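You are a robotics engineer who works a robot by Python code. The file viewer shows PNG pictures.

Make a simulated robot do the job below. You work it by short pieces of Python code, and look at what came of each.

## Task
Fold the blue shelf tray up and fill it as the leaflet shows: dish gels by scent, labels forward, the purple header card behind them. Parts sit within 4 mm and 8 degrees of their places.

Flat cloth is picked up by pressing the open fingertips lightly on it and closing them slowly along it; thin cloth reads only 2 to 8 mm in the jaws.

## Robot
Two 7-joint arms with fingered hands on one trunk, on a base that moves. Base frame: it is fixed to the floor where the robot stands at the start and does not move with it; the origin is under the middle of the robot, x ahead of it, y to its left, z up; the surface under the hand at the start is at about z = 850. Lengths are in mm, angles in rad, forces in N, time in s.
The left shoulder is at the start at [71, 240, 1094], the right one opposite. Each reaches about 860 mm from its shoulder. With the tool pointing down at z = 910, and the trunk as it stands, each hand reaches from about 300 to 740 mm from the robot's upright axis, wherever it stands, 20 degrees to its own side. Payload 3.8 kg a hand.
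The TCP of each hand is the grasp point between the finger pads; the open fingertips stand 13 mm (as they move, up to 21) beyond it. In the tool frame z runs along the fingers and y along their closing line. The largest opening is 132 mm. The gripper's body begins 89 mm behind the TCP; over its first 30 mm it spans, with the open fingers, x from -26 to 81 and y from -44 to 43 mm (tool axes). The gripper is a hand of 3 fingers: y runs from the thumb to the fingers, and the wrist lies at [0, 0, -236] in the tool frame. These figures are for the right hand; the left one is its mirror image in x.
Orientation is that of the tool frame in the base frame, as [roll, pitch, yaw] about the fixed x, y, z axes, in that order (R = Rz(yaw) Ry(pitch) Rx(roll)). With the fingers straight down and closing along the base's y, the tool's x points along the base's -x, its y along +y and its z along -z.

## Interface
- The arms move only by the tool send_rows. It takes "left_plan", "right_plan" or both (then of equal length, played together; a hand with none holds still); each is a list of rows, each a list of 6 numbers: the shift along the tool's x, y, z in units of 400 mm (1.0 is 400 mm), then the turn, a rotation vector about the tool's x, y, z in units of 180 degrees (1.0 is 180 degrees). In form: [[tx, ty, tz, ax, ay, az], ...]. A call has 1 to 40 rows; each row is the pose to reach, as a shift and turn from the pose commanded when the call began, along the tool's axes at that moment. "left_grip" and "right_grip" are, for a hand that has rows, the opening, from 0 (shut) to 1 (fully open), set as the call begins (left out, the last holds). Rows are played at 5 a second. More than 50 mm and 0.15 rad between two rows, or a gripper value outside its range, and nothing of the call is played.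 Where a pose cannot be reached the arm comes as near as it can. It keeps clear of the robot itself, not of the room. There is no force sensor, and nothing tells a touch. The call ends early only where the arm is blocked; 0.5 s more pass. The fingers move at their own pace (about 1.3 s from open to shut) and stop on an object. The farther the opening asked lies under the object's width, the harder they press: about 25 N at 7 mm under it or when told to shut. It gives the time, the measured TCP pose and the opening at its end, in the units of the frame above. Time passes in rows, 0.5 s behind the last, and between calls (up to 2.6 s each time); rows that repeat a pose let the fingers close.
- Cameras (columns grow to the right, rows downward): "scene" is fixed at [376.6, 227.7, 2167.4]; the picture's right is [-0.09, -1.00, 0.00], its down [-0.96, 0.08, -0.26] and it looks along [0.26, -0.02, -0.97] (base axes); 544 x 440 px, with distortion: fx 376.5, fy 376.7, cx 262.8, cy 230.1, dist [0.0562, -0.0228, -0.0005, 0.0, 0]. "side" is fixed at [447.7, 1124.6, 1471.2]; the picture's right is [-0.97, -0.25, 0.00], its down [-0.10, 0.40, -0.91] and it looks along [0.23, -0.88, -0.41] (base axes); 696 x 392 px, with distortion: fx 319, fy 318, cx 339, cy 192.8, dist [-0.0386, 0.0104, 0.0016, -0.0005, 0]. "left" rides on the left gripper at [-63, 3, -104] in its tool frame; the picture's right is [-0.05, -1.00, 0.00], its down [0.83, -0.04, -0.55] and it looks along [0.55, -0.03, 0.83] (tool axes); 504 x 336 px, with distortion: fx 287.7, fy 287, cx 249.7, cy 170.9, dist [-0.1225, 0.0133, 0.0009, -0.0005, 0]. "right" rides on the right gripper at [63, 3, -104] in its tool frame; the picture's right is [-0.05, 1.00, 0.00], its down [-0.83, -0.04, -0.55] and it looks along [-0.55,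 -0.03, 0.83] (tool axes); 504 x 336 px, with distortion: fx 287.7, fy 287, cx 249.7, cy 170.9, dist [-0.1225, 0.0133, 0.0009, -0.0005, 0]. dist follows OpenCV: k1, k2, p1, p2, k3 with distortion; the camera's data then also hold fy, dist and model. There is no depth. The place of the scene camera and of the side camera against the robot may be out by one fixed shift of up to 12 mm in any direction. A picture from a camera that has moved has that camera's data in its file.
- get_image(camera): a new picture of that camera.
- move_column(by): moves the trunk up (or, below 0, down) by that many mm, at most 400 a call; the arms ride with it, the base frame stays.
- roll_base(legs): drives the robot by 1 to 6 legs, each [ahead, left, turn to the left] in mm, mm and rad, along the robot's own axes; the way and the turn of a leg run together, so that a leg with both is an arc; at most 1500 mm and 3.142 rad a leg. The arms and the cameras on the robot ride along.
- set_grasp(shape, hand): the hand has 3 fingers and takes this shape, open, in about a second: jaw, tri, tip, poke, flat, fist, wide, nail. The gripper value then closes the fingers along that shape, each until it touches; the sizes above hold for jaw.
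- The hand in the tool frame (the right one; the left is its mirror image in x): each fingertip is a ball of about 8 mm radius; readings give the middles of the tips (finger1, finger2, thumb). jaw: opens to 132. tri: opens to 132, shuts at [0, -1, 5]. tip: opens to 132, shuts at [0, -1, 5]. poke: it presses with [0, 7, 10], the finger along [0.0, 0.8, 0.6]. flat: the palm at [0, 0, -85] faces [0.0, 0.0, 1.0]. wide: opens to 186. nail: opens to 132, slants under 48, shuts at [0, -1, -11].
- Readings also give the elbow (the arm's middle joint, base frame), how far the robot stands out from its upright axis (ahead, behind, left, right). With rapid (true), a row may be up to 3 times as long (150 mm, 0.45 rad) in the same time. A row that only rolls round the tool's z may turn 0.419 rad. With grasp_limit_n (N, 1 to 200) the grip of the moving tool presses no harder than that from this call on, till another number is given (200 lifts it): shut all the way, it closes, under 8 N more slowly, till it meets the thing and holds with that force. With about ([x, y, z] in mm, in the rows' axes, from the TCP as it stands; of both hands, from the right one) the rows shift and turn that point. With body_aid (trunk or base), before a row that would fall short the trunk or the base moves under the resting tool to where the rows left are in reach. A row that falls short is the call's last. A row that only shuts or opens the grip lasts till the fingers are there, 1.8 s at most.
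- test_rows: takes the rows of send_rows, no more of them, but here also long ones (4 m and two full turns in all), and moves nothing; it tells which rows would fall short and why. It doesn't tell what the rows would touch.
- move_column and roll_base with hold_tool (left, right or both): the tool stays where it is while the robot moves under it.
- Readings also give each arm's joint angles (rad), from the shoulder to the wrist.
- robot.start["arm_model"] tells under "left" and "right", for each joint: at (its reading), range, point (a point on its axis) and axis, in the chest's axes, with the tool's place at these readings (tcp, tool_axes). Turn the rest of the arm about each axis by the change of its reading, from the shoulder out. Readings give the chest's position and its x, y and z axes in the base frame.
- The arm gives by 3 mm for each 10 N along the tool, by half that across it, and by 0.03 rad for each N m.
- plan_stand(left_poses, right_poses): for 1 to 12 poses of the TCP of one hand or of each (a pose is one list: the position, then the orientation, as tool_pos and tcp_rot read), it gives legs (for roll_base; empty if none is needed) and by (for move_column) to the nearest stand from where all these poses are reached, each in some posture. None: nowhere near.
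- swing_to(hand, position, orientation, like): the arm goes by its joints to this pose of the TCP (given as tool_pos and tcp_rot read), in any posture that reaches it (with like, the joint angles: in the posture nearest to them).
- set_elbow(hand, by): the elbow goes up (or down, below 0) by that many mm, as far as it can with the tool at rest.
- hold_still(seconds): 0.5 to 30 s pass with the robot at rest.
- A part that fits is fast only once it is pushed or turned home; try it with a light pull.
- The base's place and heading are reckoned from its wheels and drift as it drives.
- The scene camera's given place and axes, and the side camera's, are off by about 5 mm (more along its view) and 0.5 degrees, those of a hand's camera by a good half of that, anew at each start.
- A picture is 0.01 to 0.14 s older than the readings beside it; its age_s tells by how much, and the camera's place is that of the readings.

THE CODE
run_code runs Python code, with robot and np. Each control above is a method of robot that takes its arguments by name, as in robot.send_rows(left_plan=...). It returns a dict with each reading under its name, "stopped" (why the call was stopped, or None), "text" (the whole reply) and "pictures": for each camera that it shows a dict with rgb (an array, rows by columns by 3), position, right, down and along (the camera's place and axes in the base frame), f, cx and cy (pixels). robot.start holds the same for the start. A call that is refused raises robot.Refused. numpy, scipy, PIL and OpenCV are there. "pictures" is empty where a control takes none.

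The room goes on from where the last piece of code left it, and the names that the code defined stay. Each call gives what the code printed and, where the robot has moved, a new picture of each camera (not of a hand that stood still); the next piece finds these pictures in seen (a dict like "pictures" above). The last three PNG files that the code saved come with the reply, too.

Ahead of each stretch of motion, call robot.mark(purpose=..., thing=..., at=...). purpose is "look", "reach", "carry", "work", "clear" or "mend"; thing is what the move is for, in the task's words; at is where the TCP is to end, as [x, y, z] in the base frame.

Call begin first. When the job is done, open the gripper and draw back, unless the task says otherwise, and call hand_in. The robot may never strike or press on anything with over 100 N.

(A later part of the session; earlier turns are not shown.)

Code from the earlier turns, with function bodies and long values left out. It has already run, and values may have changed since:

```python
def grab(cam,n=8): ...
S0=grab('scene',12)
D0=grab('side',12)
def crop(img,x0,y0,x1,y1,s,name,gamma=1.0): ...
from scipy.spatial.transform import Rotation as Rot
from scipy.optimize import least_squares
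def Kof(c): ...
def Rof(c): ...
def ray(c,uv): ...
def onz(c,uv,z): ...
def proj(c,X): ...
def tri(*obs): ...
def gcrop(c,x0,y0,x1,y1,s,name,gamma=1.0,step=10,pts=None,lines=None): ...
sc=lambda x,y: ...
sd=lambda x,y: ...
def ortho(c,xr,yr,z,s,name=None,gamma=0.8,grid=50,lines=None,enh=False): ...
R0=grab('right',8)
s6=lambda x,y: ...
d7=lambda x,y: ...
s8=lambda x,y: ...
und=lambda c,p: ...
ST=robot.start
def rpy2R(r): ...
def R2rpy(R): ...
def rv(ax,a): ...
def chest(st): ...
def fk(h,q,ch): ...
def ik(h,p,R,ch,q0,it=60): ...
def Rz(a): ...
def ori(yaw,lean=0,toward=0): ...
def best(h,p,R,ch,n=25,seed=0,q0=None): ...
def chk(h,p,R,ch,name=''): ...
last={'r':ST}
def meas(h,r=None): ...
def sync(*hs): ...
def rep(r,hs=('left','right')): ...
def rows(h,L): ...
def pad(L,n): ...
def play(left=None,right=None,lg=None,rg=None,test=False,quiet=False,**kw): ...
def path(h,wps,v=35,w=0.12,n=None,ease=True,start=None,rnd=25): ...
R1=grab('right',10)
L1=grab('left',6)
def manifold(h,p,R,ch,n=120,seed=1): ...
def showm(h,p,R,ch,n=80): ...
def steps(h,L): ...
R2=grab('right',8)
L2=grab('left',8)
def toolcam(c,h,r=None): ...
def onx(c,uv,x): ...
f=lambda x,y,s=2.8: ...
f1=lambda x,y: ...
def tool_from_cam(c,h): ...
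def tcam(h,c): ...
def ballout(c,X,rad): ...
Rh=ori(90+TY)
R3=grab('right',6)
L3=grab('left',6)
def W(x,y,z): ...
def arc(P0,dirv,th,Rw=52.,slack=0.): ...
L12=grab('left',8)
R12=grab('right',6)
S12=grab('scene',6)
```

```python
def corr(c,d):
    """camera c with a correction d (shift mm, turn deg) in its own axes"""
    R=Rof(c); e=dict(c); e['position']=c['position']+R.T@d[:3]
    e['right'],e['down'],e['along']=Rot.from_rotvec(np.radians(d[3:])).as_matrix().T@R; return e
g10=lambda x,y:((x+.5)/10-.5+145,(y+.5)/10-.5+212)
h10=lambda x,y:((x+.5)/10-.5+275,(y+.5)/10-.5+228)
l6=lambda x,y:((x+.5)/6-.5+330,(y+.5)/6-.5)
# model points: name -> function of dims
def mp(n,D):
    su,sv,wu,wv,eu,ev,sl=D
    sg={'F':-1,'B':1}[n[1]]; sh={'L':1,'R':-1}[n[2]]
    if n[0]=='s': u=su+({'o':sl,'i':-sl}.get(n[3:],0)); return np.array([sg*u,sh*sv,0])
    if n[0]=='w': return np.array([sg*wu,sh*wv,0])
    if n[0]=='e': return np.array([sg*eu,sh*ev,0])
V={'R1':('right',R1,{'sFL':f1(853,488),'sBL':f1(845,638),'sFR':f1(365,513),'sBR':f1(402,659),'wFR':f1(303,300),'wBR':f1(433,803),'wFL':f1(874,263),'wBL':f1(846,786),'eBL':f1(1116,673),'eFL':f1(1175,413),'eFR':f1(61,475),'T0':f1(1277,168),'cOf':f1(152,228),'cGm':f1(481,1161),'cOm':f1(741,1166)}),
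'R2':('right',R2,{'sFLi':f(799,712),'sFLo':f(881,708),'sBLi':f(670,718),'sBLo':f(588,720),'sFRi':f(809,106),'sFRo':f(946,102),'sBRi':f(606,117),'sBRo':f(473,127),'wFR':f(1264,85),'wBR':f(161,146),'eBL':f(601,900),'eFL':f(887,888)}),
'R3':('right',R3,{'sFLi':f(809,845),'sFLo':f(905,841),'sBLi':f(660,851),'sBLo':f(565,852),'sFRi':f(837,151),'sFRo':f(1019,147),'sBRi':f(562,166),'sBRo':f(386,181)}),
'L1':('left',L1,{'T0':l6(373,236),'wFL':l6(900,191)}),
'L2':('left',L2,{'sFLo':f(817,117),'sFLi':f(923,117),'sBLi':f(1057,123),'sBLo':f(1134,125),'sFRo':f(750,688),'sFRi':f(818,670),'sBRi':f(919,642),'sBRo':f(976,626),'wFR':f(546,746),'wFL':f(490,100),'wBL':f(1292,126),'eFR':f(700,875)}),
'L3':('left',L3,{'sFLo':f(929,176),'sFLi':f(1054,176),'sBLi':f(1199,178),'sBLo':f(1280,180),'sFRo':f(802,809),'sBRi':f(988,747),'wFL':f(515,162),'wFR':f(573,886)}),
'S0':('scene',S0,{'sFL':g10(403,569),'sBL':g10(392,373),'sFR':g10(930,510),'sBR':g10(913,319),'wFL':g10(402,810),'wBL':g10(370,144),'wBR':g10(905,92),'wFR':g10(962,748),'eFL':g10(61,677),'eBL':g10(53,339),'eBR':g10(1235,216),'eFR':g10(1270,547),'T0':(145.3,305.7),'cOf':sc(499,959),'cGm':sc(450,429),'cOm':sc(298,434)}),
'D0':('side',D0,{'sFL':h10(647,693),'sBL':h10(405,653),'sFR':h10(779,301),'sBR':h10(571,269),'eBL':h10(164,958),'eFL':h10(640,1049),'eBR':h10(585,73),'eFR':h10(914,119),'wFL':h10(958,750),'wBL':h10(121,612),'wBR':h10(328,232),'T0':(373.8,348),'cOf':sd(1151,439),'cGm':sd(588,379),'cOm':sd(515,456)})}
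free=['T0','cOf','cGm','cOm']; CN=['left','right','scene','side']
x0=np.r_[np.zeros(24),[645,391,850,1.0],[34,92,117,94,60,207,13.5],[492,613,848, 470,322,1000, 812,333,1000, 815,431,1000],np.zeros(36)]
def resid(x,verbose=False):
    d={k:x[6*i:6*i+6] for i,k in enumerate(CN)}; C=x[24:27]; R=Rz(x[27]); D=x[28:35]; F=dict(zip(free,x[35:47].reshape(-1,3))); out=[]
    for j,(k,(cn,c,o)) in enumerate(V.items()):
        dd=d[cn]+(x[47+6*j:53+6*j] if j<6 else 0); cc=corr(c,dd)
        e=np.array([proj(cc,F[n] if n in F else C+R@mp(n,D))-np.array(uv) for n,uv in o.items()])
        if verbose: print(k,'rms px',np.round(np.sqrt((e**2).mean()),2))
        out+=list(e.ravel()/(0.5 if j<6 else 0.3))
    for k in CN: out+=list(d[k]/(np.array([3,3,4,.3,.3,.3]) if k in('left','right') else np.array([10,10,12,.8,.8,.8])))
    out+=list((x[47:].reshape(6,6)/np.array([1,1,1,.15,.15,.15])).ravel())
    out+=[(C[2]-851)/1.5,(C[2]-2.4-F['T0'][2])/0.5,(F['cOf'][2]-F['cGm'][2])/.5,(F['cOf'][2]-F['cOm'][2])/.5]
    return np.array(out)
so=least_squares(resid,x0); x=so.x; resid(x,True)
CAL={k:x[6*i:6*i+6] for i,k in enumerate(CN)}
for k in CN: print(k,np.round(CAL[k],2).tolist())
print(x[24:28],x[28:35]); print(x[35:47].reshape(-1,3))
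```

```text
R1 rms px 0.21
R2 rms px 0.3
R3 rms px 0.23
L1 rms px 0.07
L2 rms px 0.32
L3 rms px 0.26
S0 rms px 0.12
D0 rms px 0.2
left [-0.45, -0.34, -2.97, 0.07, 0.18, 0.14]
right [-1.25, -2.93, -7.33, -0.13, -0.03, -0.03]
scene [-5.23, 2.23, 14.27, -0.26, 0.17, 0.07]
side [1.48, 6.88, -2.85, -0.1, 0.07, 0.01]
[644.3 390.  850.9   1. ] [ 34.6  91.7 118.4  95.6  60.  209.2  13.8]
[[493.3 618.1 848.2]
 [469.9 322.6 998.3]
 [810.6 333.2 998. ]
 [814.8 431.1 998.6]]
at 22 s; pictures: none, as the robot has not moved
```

```python
DIM=x[28:35].copy(); ZB=851.0; ZT=848.4
_grab=grab
def grab(cam,n=6): return corr(_grab(cam,n),CAL[cam])
def cal(c,k): return corr(c,CAL[k])
S0c=cal(S0,'scene'); D0c=cal(D0,'side'); R1c=cal(R1,'right'); R12c=cal(R12,'right'); L12c=cal(L12,'left')
ortho(R1c,(440,800),(150,640),ZB,2.8,'a.png')
# blank outline in its own frame
def outline():
    q=[(118.4,0),(118.4,95.6),(116.5,95.6),(114,132),(102,156),(70,156),(67,152),(67,98),(65,152),(62,152),(60,209.2),(0,209.2)]
    h=q+[(-a,b) for a,b in q[::-1]]; return np.array(h+[(a,-b) for a,b in h[::-1]])
CRE=[[(66,-96),(66,96)],[(-66,-96),(-66,96)],[(-65,98.5),(65,98.5)],[(-65,-98.5),(65,-98.5)]]
def toW(B,P,z=ZB):
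    P=np.atleast_2d(np.array(P,float)); P3=np.c_[P[:,:2],P[:,2] if P.shape[1]>2 else np.zeros(len(P))]
    return (P3@Rz(B[2]).T+[B[0],B[1],z]).squeeze()
def dens(L,n=8):
    L=np.array(L,float); return np.vstack([np.linspace(a,b,n) for a,b in zip(L[:-1],L[1:])])
def slots(): return [[(s*34.6+a,t*91.7+b) for a,b in((-13.8,-2.3),(13.8,-2.3),(13.8,2.3),(-13.8,2.3),(-13.8,-2.3))] for s in(-1,1) for t in(-1,1)]
B=np.array([653,388,-2.3])
T0=W(493.3,618.1,ZT); ea=W(np.cos(np.radians(-11.8)),np.sin(np.radians(-11.8)),0); eb=W(ea[1],-ea[0],0)
print(onz(S0c,(290,323),ZT),onz(S0c,(543,357),ZT),onz(S0c,(168.5,188),ZT))
Bt=np.array([562,528,2.0])
ortho(S0c,(380,900),(120,780),ZT,2,'b.png',lines=[toW(Bt,outline())]+[toW(Bt,L) for L in CRE]+[[T0+300*ea,T0,T0+500*eb]])
ortho(R12c,(500,800),(270,560),ZB,4,'c.png',gamma=0.55,lines=[toW(B,outline())]+[toW(B,L) for L in CRE+slots()])
```

```text
[392.7 136.6 848.4] [ 222.3 -662.5  848.4] [910.9 530.6 848.4]
at 22 s; pictures: a.png, b.png, c.png
```

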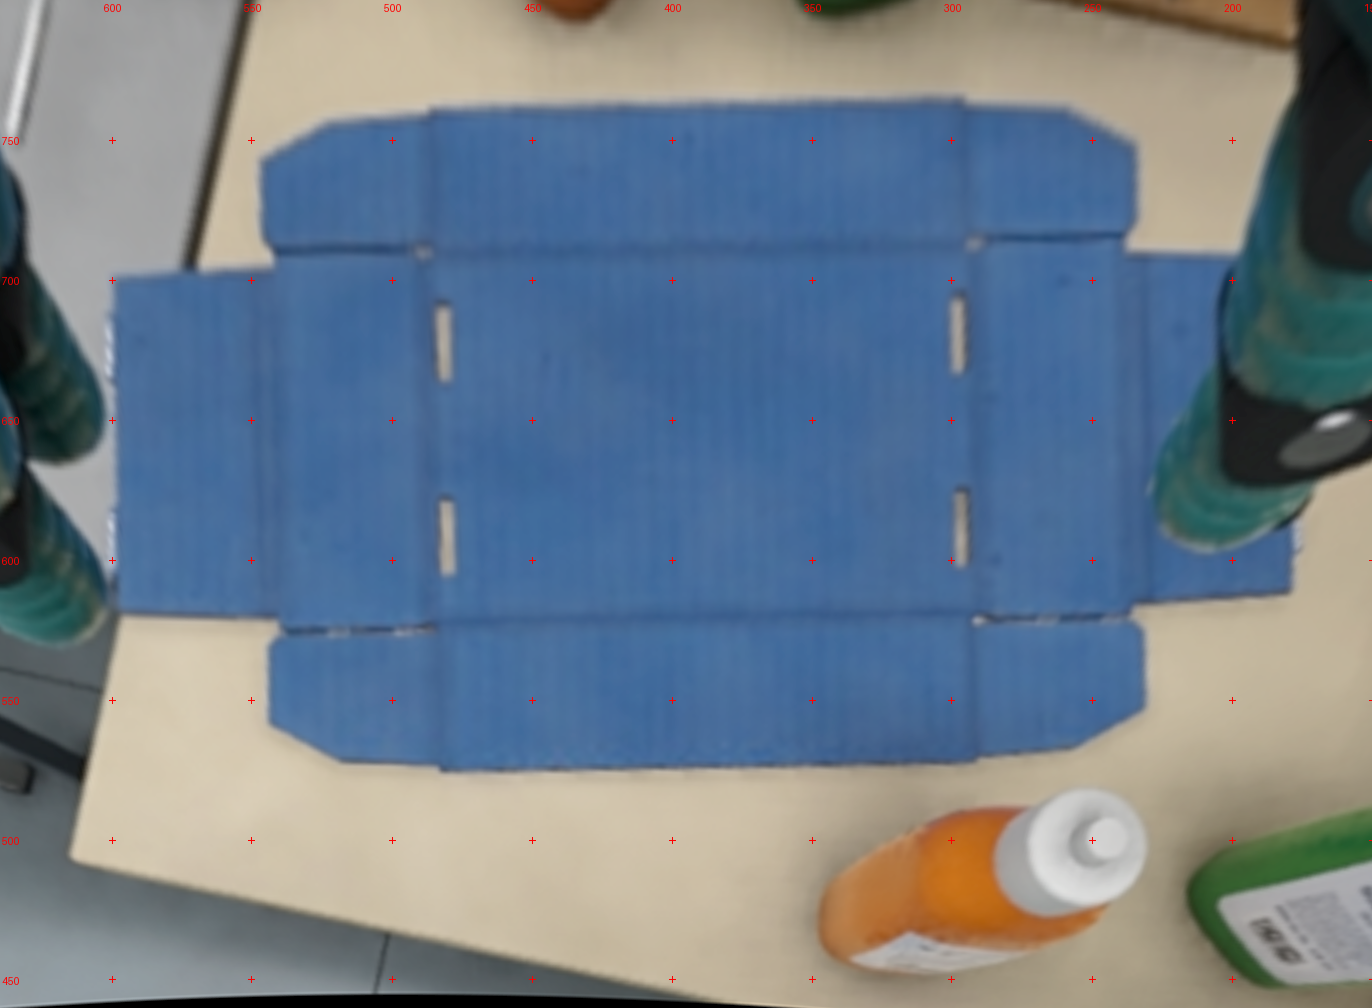

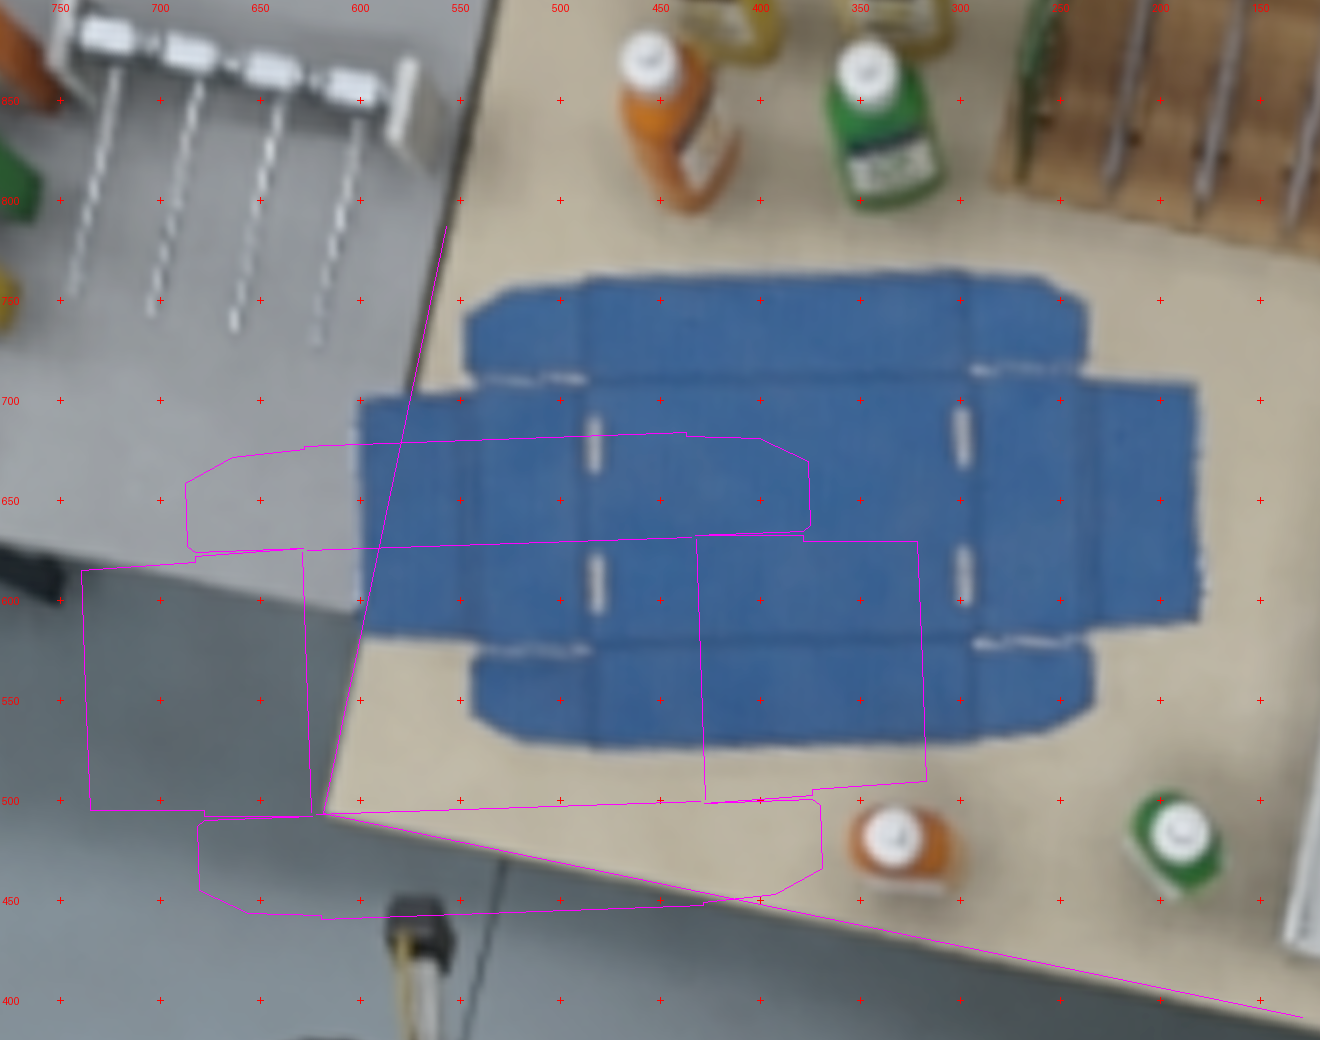

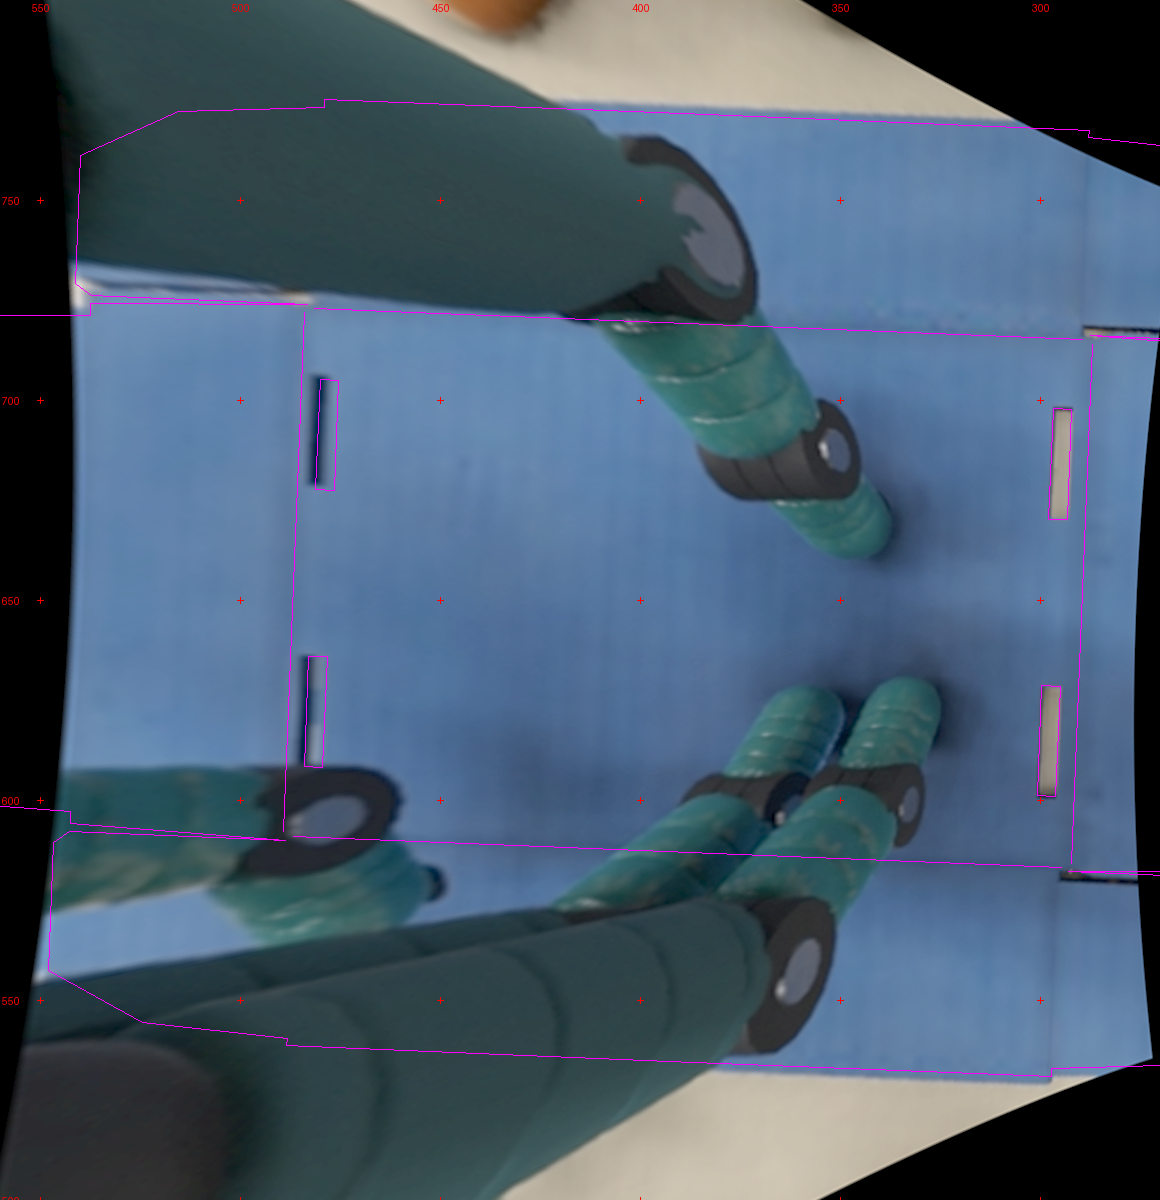

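```python
robot.mark(purpose='carry',thing='blue shelf tray blank, to the table edge',at=[640,515,864])
Lp=path('left',[((550,470,892),ori(85,12,175)),((535,540,900),ori(78,20,165))],v=22)
n=len(Lp)
Rp=[(W(646,342,863.5),Rh)]*2+path('right',[((644.5,385,863.5),ori(91.5))],n=n-2,start=(W(646,342,863.5),Rh))
t=play(Lp,Rp,test=True)
if t['text'].startswith('every'):
    r=play(Lp,Rp)
    R13=grab('right'); B1=np.array([651.5,431,-1.8])
    ortho(R13,(500,800),(310,600),ZB,4,'c.png',gamma=0.55,lines=[toW(B1,outline())]+[toW(B1,L) for L in CRE+slots()])
```

```text
every row is in reach
left fingertips at the last pose, as now bent (base frame): [[511.0, 559.0, 898.0], [506.0, 535.0, 899.0], [559.0, 536.0, 919.0]]
right fingertips at the last pose, as now bent (base frame): [[623.0, 372.0, 858.0], [621.0, 396.0, 858.0], [667.0, 385.0, 860.0]]
t 24.3 stopped None
  left [537.1 541.9 896.1] err [ 2.1  1.9 -3.9] rot [ 0.1  0.  -0.2] gap 38.1 q [1.56, 1.35, -1.0, 2.49, -1.84, 1.47, 1.3] elb [408.1, 857.0, 1114.5]
  right [643.7 384.  867.1] err [-0.8 -1.   3.6] rot [-0.1  0.1 -0.1] gap 28.0 q [1.89, 0.59, -1.26, 1.48, 1.55, -1.58, -1.86] elb [535.7, 103.5, 1101.7]
at 24 s; pictures: scene, right, left, side, c.png
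```

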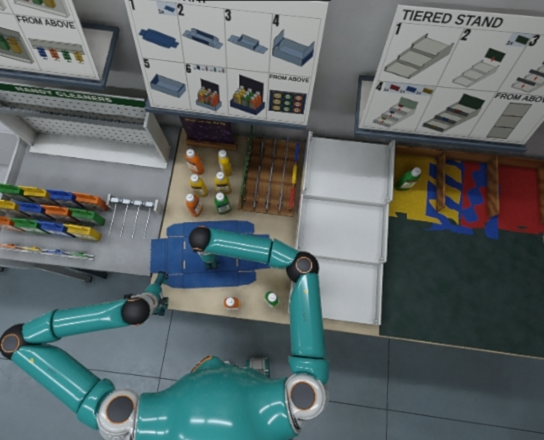

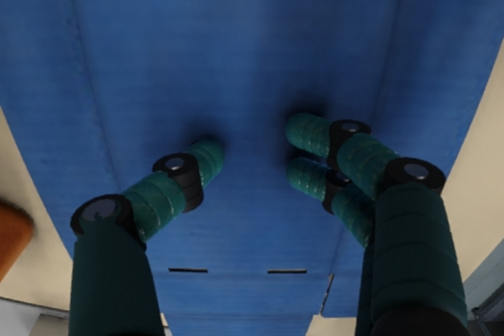

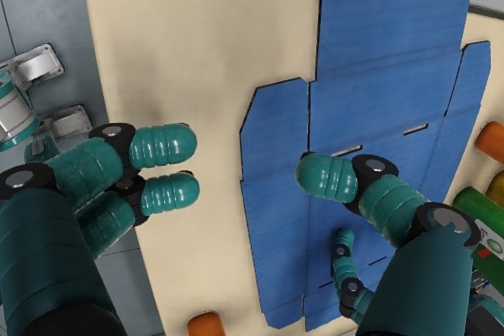

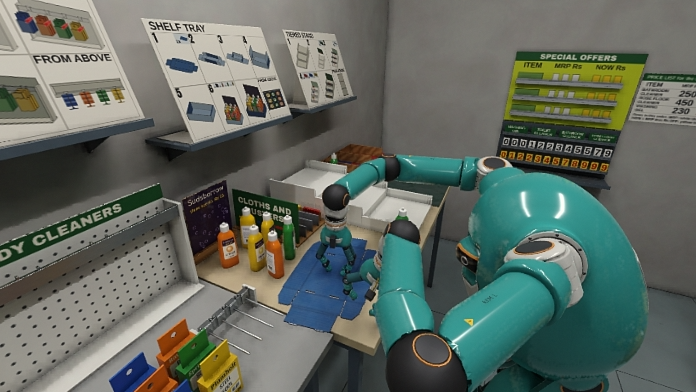

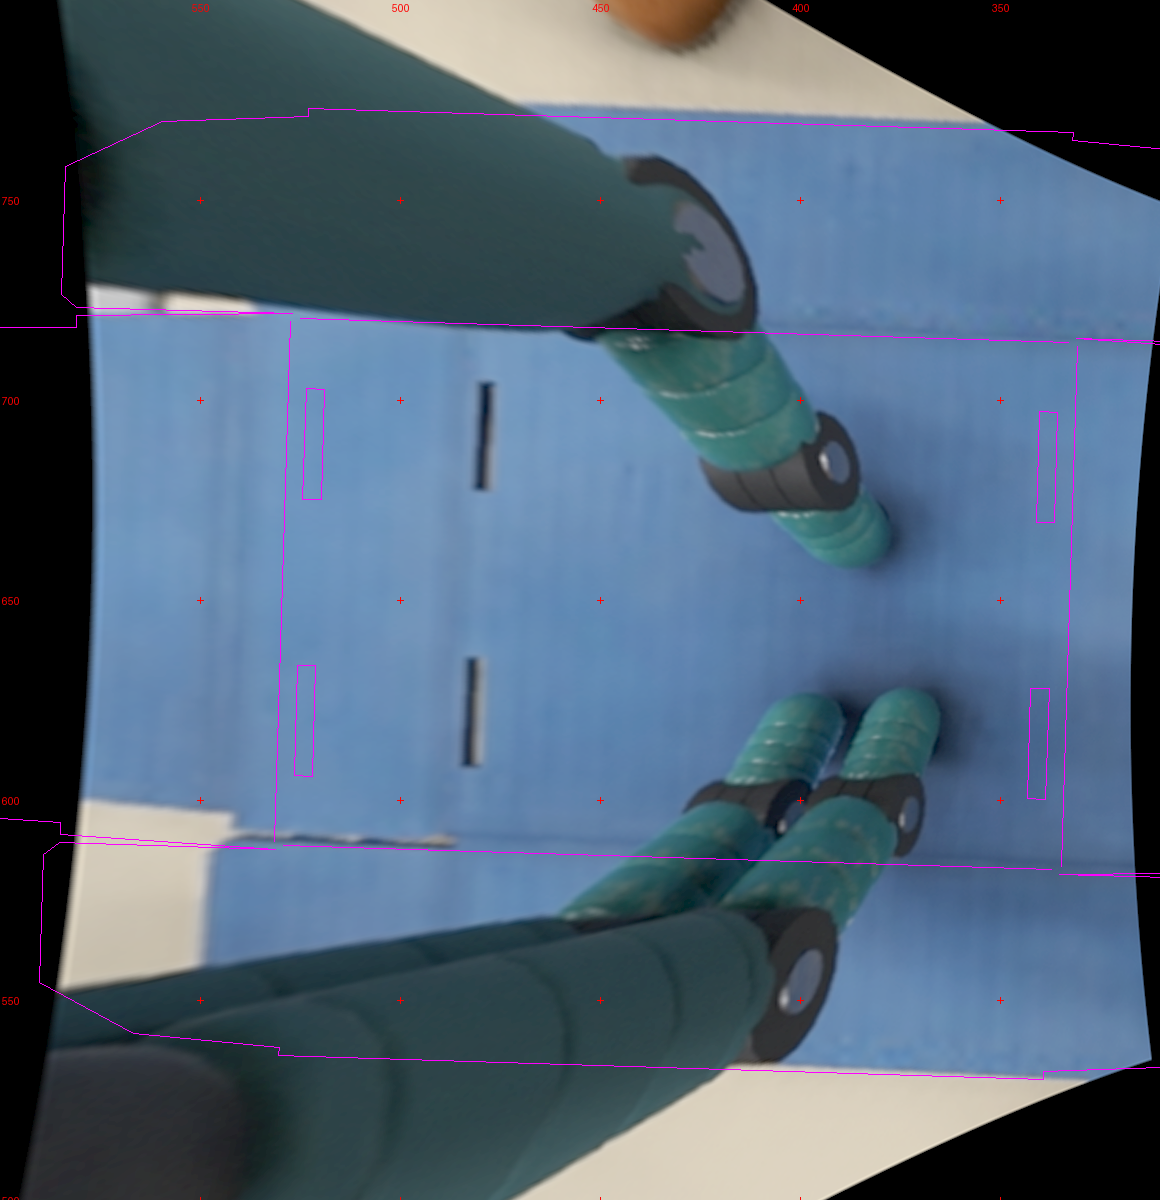

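```python
def tcamc(h,c): return corr(tcam(h,c),CAL[h])
RT=tcamc('right',R2); LT=tcamc('left',L2)
f27=lambda x,y:((x+.5)/2.7-.5,(y+.5)/2.7-.5)
print('open jaw')
for n,uv,xx in [('DIP1',f27(1180,356),22),('PIP1',f27(1241,489),23),('tDIP',f27(222,458),10.5),('tPIP',f27(200,590),12)]: print(n,onx(RT,uv,xx))
print('jaw 28')
for n,uv,xx in [('DIP1',(349.5,126),22),('DIP2',(341,176),-2.5),('PIP1',(416,170.5),23),('tDIP',(174.5,163),10.5),('tPIP',(98,210),12),('ball1',(302,130),12),('ball2',(299.5,173),-12.5),('ballT',(208,156),0.8)]: print(n,onx(RT,uv,xx))
print('nail 40')
for n,uv,xx in [('DIP1',(109.5,130.3),-22),('DIP2',(121.5,184),2.5),('PIP1',(17.5,178),-23),('tDIP',(374.8,164),-10.5),('tPIP',(449.5,220.5),-12),('ball1',(176.5,141),-12.5),('ball2',(181.5,188.5),12.9),('ballT',(315,174),0.2)]: print(n,onx(LT,uv,xx))
gcrop(R0,30,90,480,260,3,'a.png',0.55,lines=[ballout(RT,X,8) for X in ST['right_fingertips']])
gcrop(R2,160,95,350,205,7,'b.png',0.6,lines=[ballout(RT,X,8) for X in [[12.0, 21.4, 5.2], [-12.5, 21.1, 5.5], [0.8, -21.2, 3.4]]])
gcrop(L2,130,105,360,225,6,'c.png',0.6,lines=[ballout(LT,X,8) for X in [[-12.5, 28.5, -11.0], [12.9, 28.2, -10.8], [0.2, -28.7, -12.0]]])
```

```text
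open jaw
DIP1 [ 22.   69.3 -16.2]
PIP1 [ 23.   57.9 -48.2]
tDIP [ 10.5 -70.3 -14.2]
tPIP [ 12.  -56.6 -45.4]
jaw 28
DIP1 [22.  37.4 -9.6]
DIP2 [-2.5 37.6 -7.9]
PIP1 [ 23.   47.6 -42.3]
tDIP [ 10.5 -31.1 -12.6]
tPIP [ 12.  -49.8 -41.7]
ball1 [12.  22.4  8.7]
ball2 [-12.5  22.5  10.1]
ballT [  0.8 -21.5   8.1]
nail 40
DIP1 [-22.   48.4 -20.2]
DIP2 [  2.5  49.9 -17.6]
PIP1 [-23.   60.9 -50.8]
tDIP [-10.5 -47.4 -15.7]
tPIP [-12.  -58.6 -48.5]
ball1 [-12.5  28.7  -8.4]
ball2 [12.9 29.3 -5.2]
ballT [  0.2 -27.3  -8.3]
at 24 s; pictures: a.png, b.png, c.png
```

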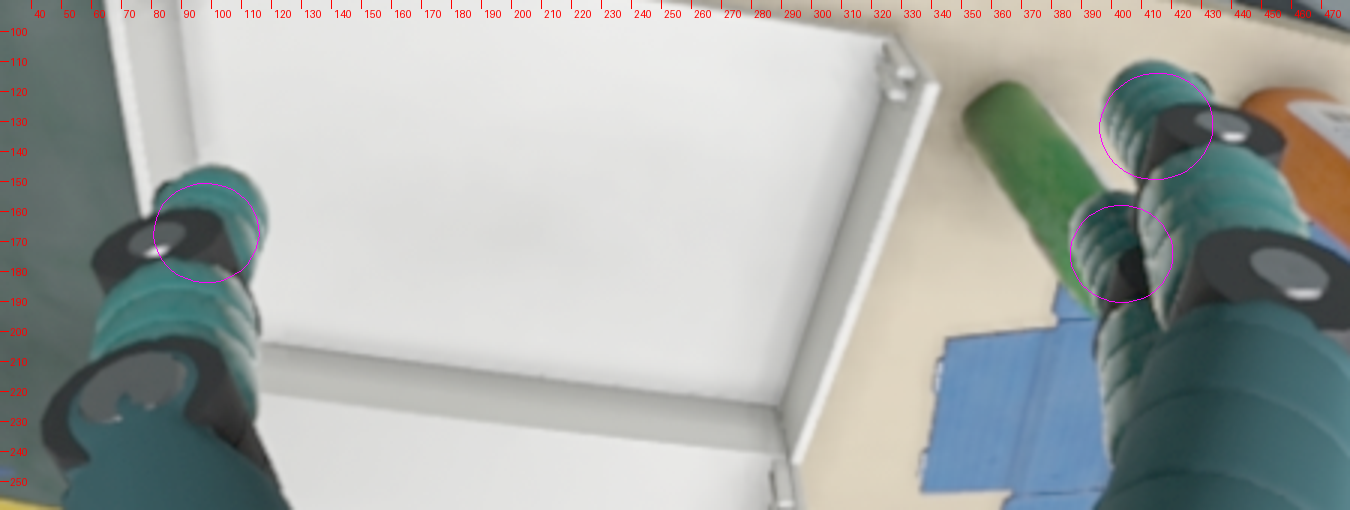

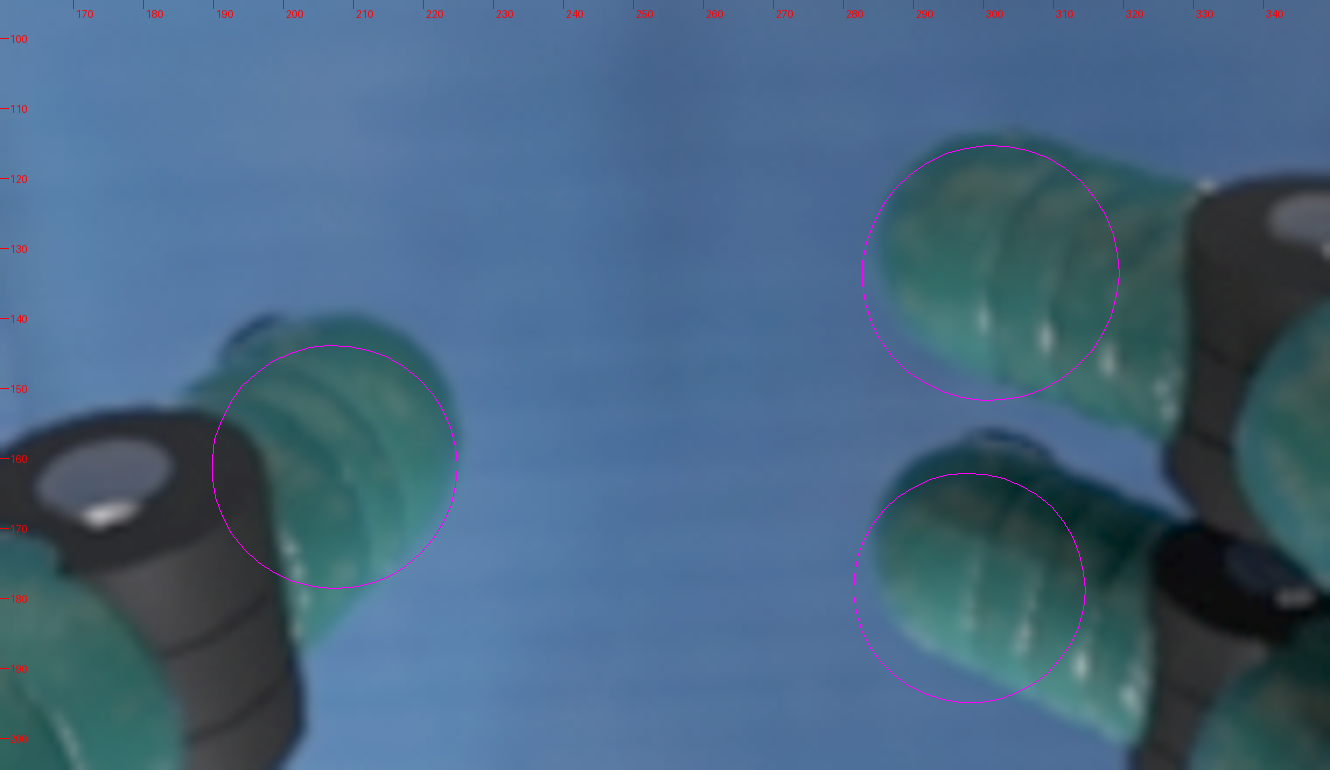

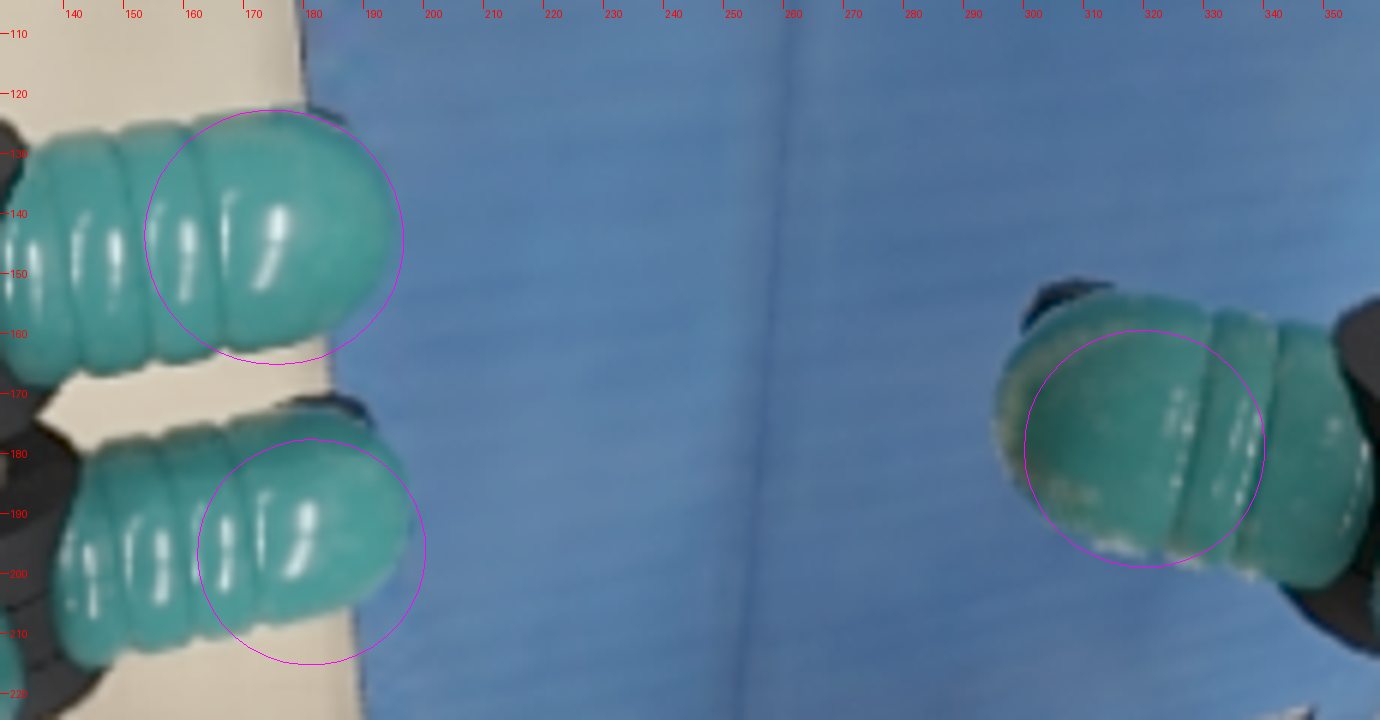

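```python
robot.mark(purpose='reach',thing='blue shelf tray blank',at=[690,358,878])
Rr=ori(90-2.3)
Rp=path('right',[((650,381,880),ori(91)),((690,358,880),Rr)],v=15,rnd=6)
Lp=path('left',[((560,520,908),ori(85,25,175))],n=len(Rp))
t=play(Lp,Rp,test=True)
if t['text'].startswith('every'):
    r=play(Lp,Rp,rg=1.0,lg=45/132)
    r=robot.roll_base(legs=[[-20,140,-0.015]],hold_tool='right'); last['r']=r; print(r['text'])
```

```text
every row is in reach
left fingertips at the last pose, as now bent (base frame): [[534.0, 535.0, 904.0], [531.0, 512.0, 904.0], [583.0, 519.0, 929.0]]
right fingertips at the last pose, as now bent (base frame): [[667.0, 346.0, 875.0], [668.0, 370.0, 875.0], [713.0, 356.0, 876.0]]
t 26.1 stopped None
  left [561.5 521.1 905. ] err [ 1.5  1.1 -3. ] rot [ 0.   0.  -0.1] gap 47.2 q [1.62, 1.21, -1.03, 2.46, -1.96, 1.59, 1.5] elb [439.4, 828.7, 1103.6]
  right [691.9 359.1 881.7] err [1.9 1.1 1.7] rot [ 0.2 -0.2  0.1] gap 131.6 q [1.9, 0.61, -1.24, 1.33, 1.55, -1.6, -1.97] elb [539.0, 100.4, 1105.2]
time_s: 29.9
left_tool_pos: [542.9, 658.3, 904.3]
left_tcp_rot: [-2.707, -0.001, -1.67]
left_finger_gap: 47.2
left_shape: nail
left_fingertips: [[-12.0, 30.0, -10.9], [11.8, 30.0, -11.5], [0.4, -32.0, -11.7]]
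left_joint angles: [1.63, 1.213, -1.049, 2.456, -1.957, 1.583, 1.501]
left_elbow: [425.9, 963.5, 1101.8]
right_tool_pos: [690.6, 362.6, 880.2]
right_tcp_rot: [-3.139, 0.003, -1.612]
right_finger_gap: 131.6
right_shape: jaw
right_fingertips: [[11.7, 73.7, 5.3], [-12.2, 73.9, 5.0], [0.3, -75.9, 4.1]]
right_joint angles: [1.812, 0.909, -1.215, 1.433, 1.573, -1.59, -2.175]
right_elbow: [488.9, 142.2, 1110.8]
trunk travel left (down, up): [-400.0, 81.0]
robot x, y, heading: [111.7, 508.4, -0.0]
stands out: [666.0, 280.0, 522.0, 434.0]
chest position: [145.5, 508.9, 1101.2]
chest axes: [[0.9152, 0.0024, -0.403], [-0.0027, 1.0, -0.0001], [0.4029, 0.0012, 0.9152]]
at 30 s; pictures: scene, right, left, side
```

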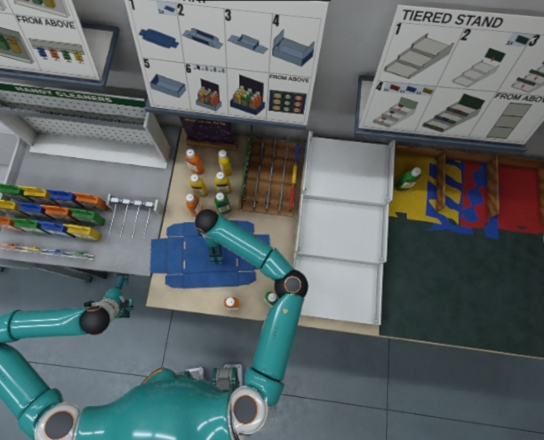

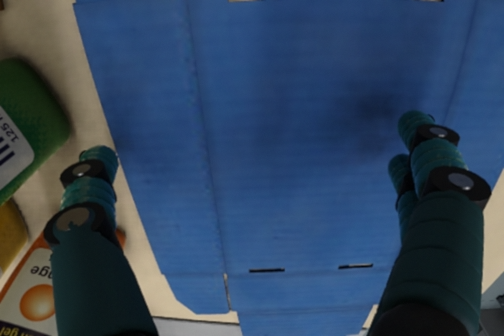

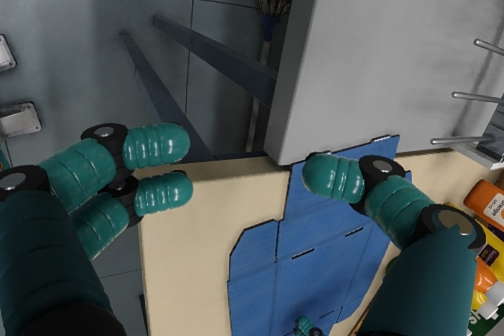

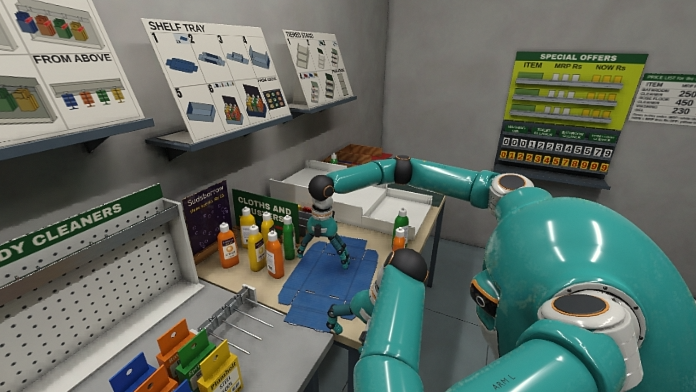

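```python
sync()
def vis(c,P):
    P=np.atleast_2d(P); Y=(P-c['position'])@Rof(c).T; return (Y[:,2]>15)&((Y[:,0]**2+Y[:,1]**2)<2.0*Y[:,2]**2)
def plines(c,Ls):
    out=[]
    for L in Ls:
        P=dens(L); P=P[vis(c,P)]
        if len(P)>1: out.append(proj(c,P))
    return out
def flat(B): return [toW(B,outline())]+[toW(B,L) for L in CRE+slots()]
def over(c,Ls,name,box=None,s=2.6,gamma=0.6):
    box=box or (0,0,c['rgb'].shape[1],c['rgb'].shape[0]); gcrop(c,*box,s,name,gamma,step=20,lines=plines(c,Ls))
TAB=[[T0+400*ea,T0,T0+500*eb]]
R14=grab('right'); L14=grab('left')
over(R14,flat(B)+TAB,'a.png'); over(L14,flat(B)+TAB,'b.png')
```

```text
at 30 s; pictures: a.png, b.png
```

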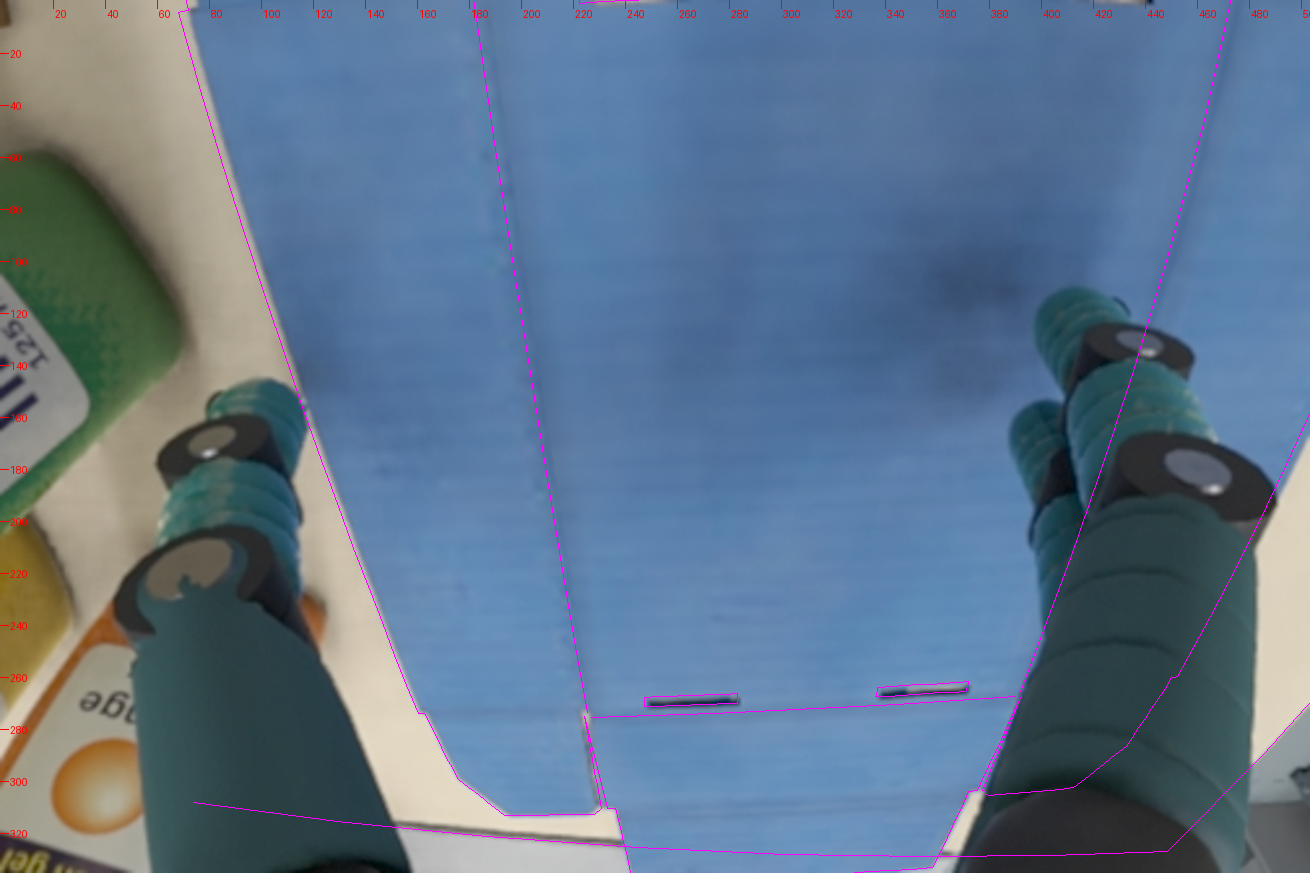

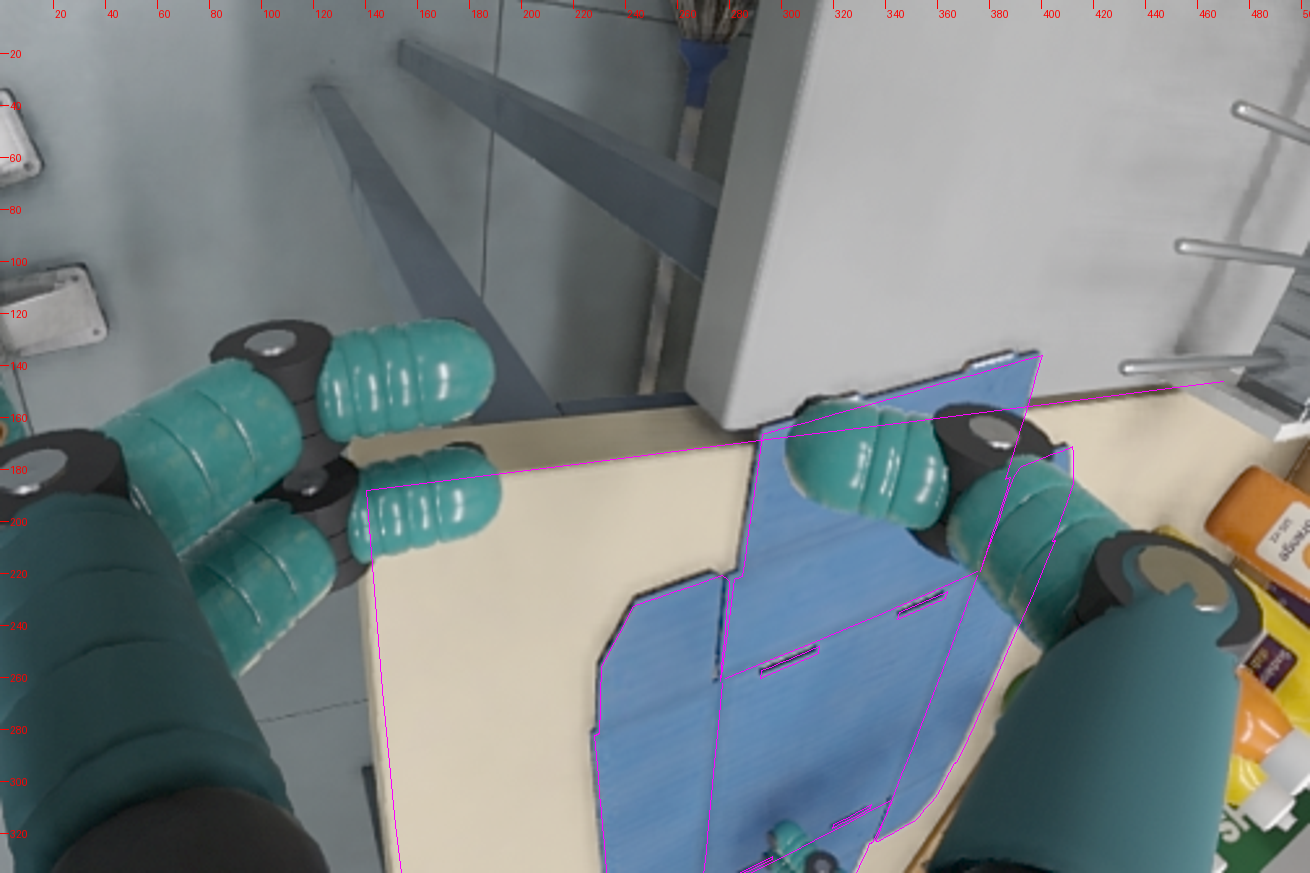

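```python
print('hook tip',*tri((L14,(432,141)),(S0c,(143.5,238.5))))
robot.mark(purpose='carry',thing='blue shelf tray blank, to the table edge',at=[675,530,862])
Rp=[(W(688,362,z),Rr) for z in (872,866,862.5,861)]
Rp+=path('right',[((683,415,861),ori(88.5))],v=13,start=Rp[-1])
r=play(right=Rp)
R15=grab('right'); L15=grab('left'); B1=np.array([648,442,-1.5])
over(R15,flat(B1)+TAB,'a.png'); over(L15,flat(B1)+TAB,'b.png')
```

```text
hook tip [716.2 610.2 886. ] [1.8, 1.8]
t 32.6 stopped None
  right [684.9 414.8 864.4] err [ 1.9 -0.2  3.4] rot [ 0.2 -0.  -0.1] gap 130.4 q [1.81, 0.78, -1.22, 1.4, 1.54, -1.58, -2.11] elb [500.3, 177.5, 1093.3]
at 33 s; pictures: scene, right, side, a.png, b.png
```

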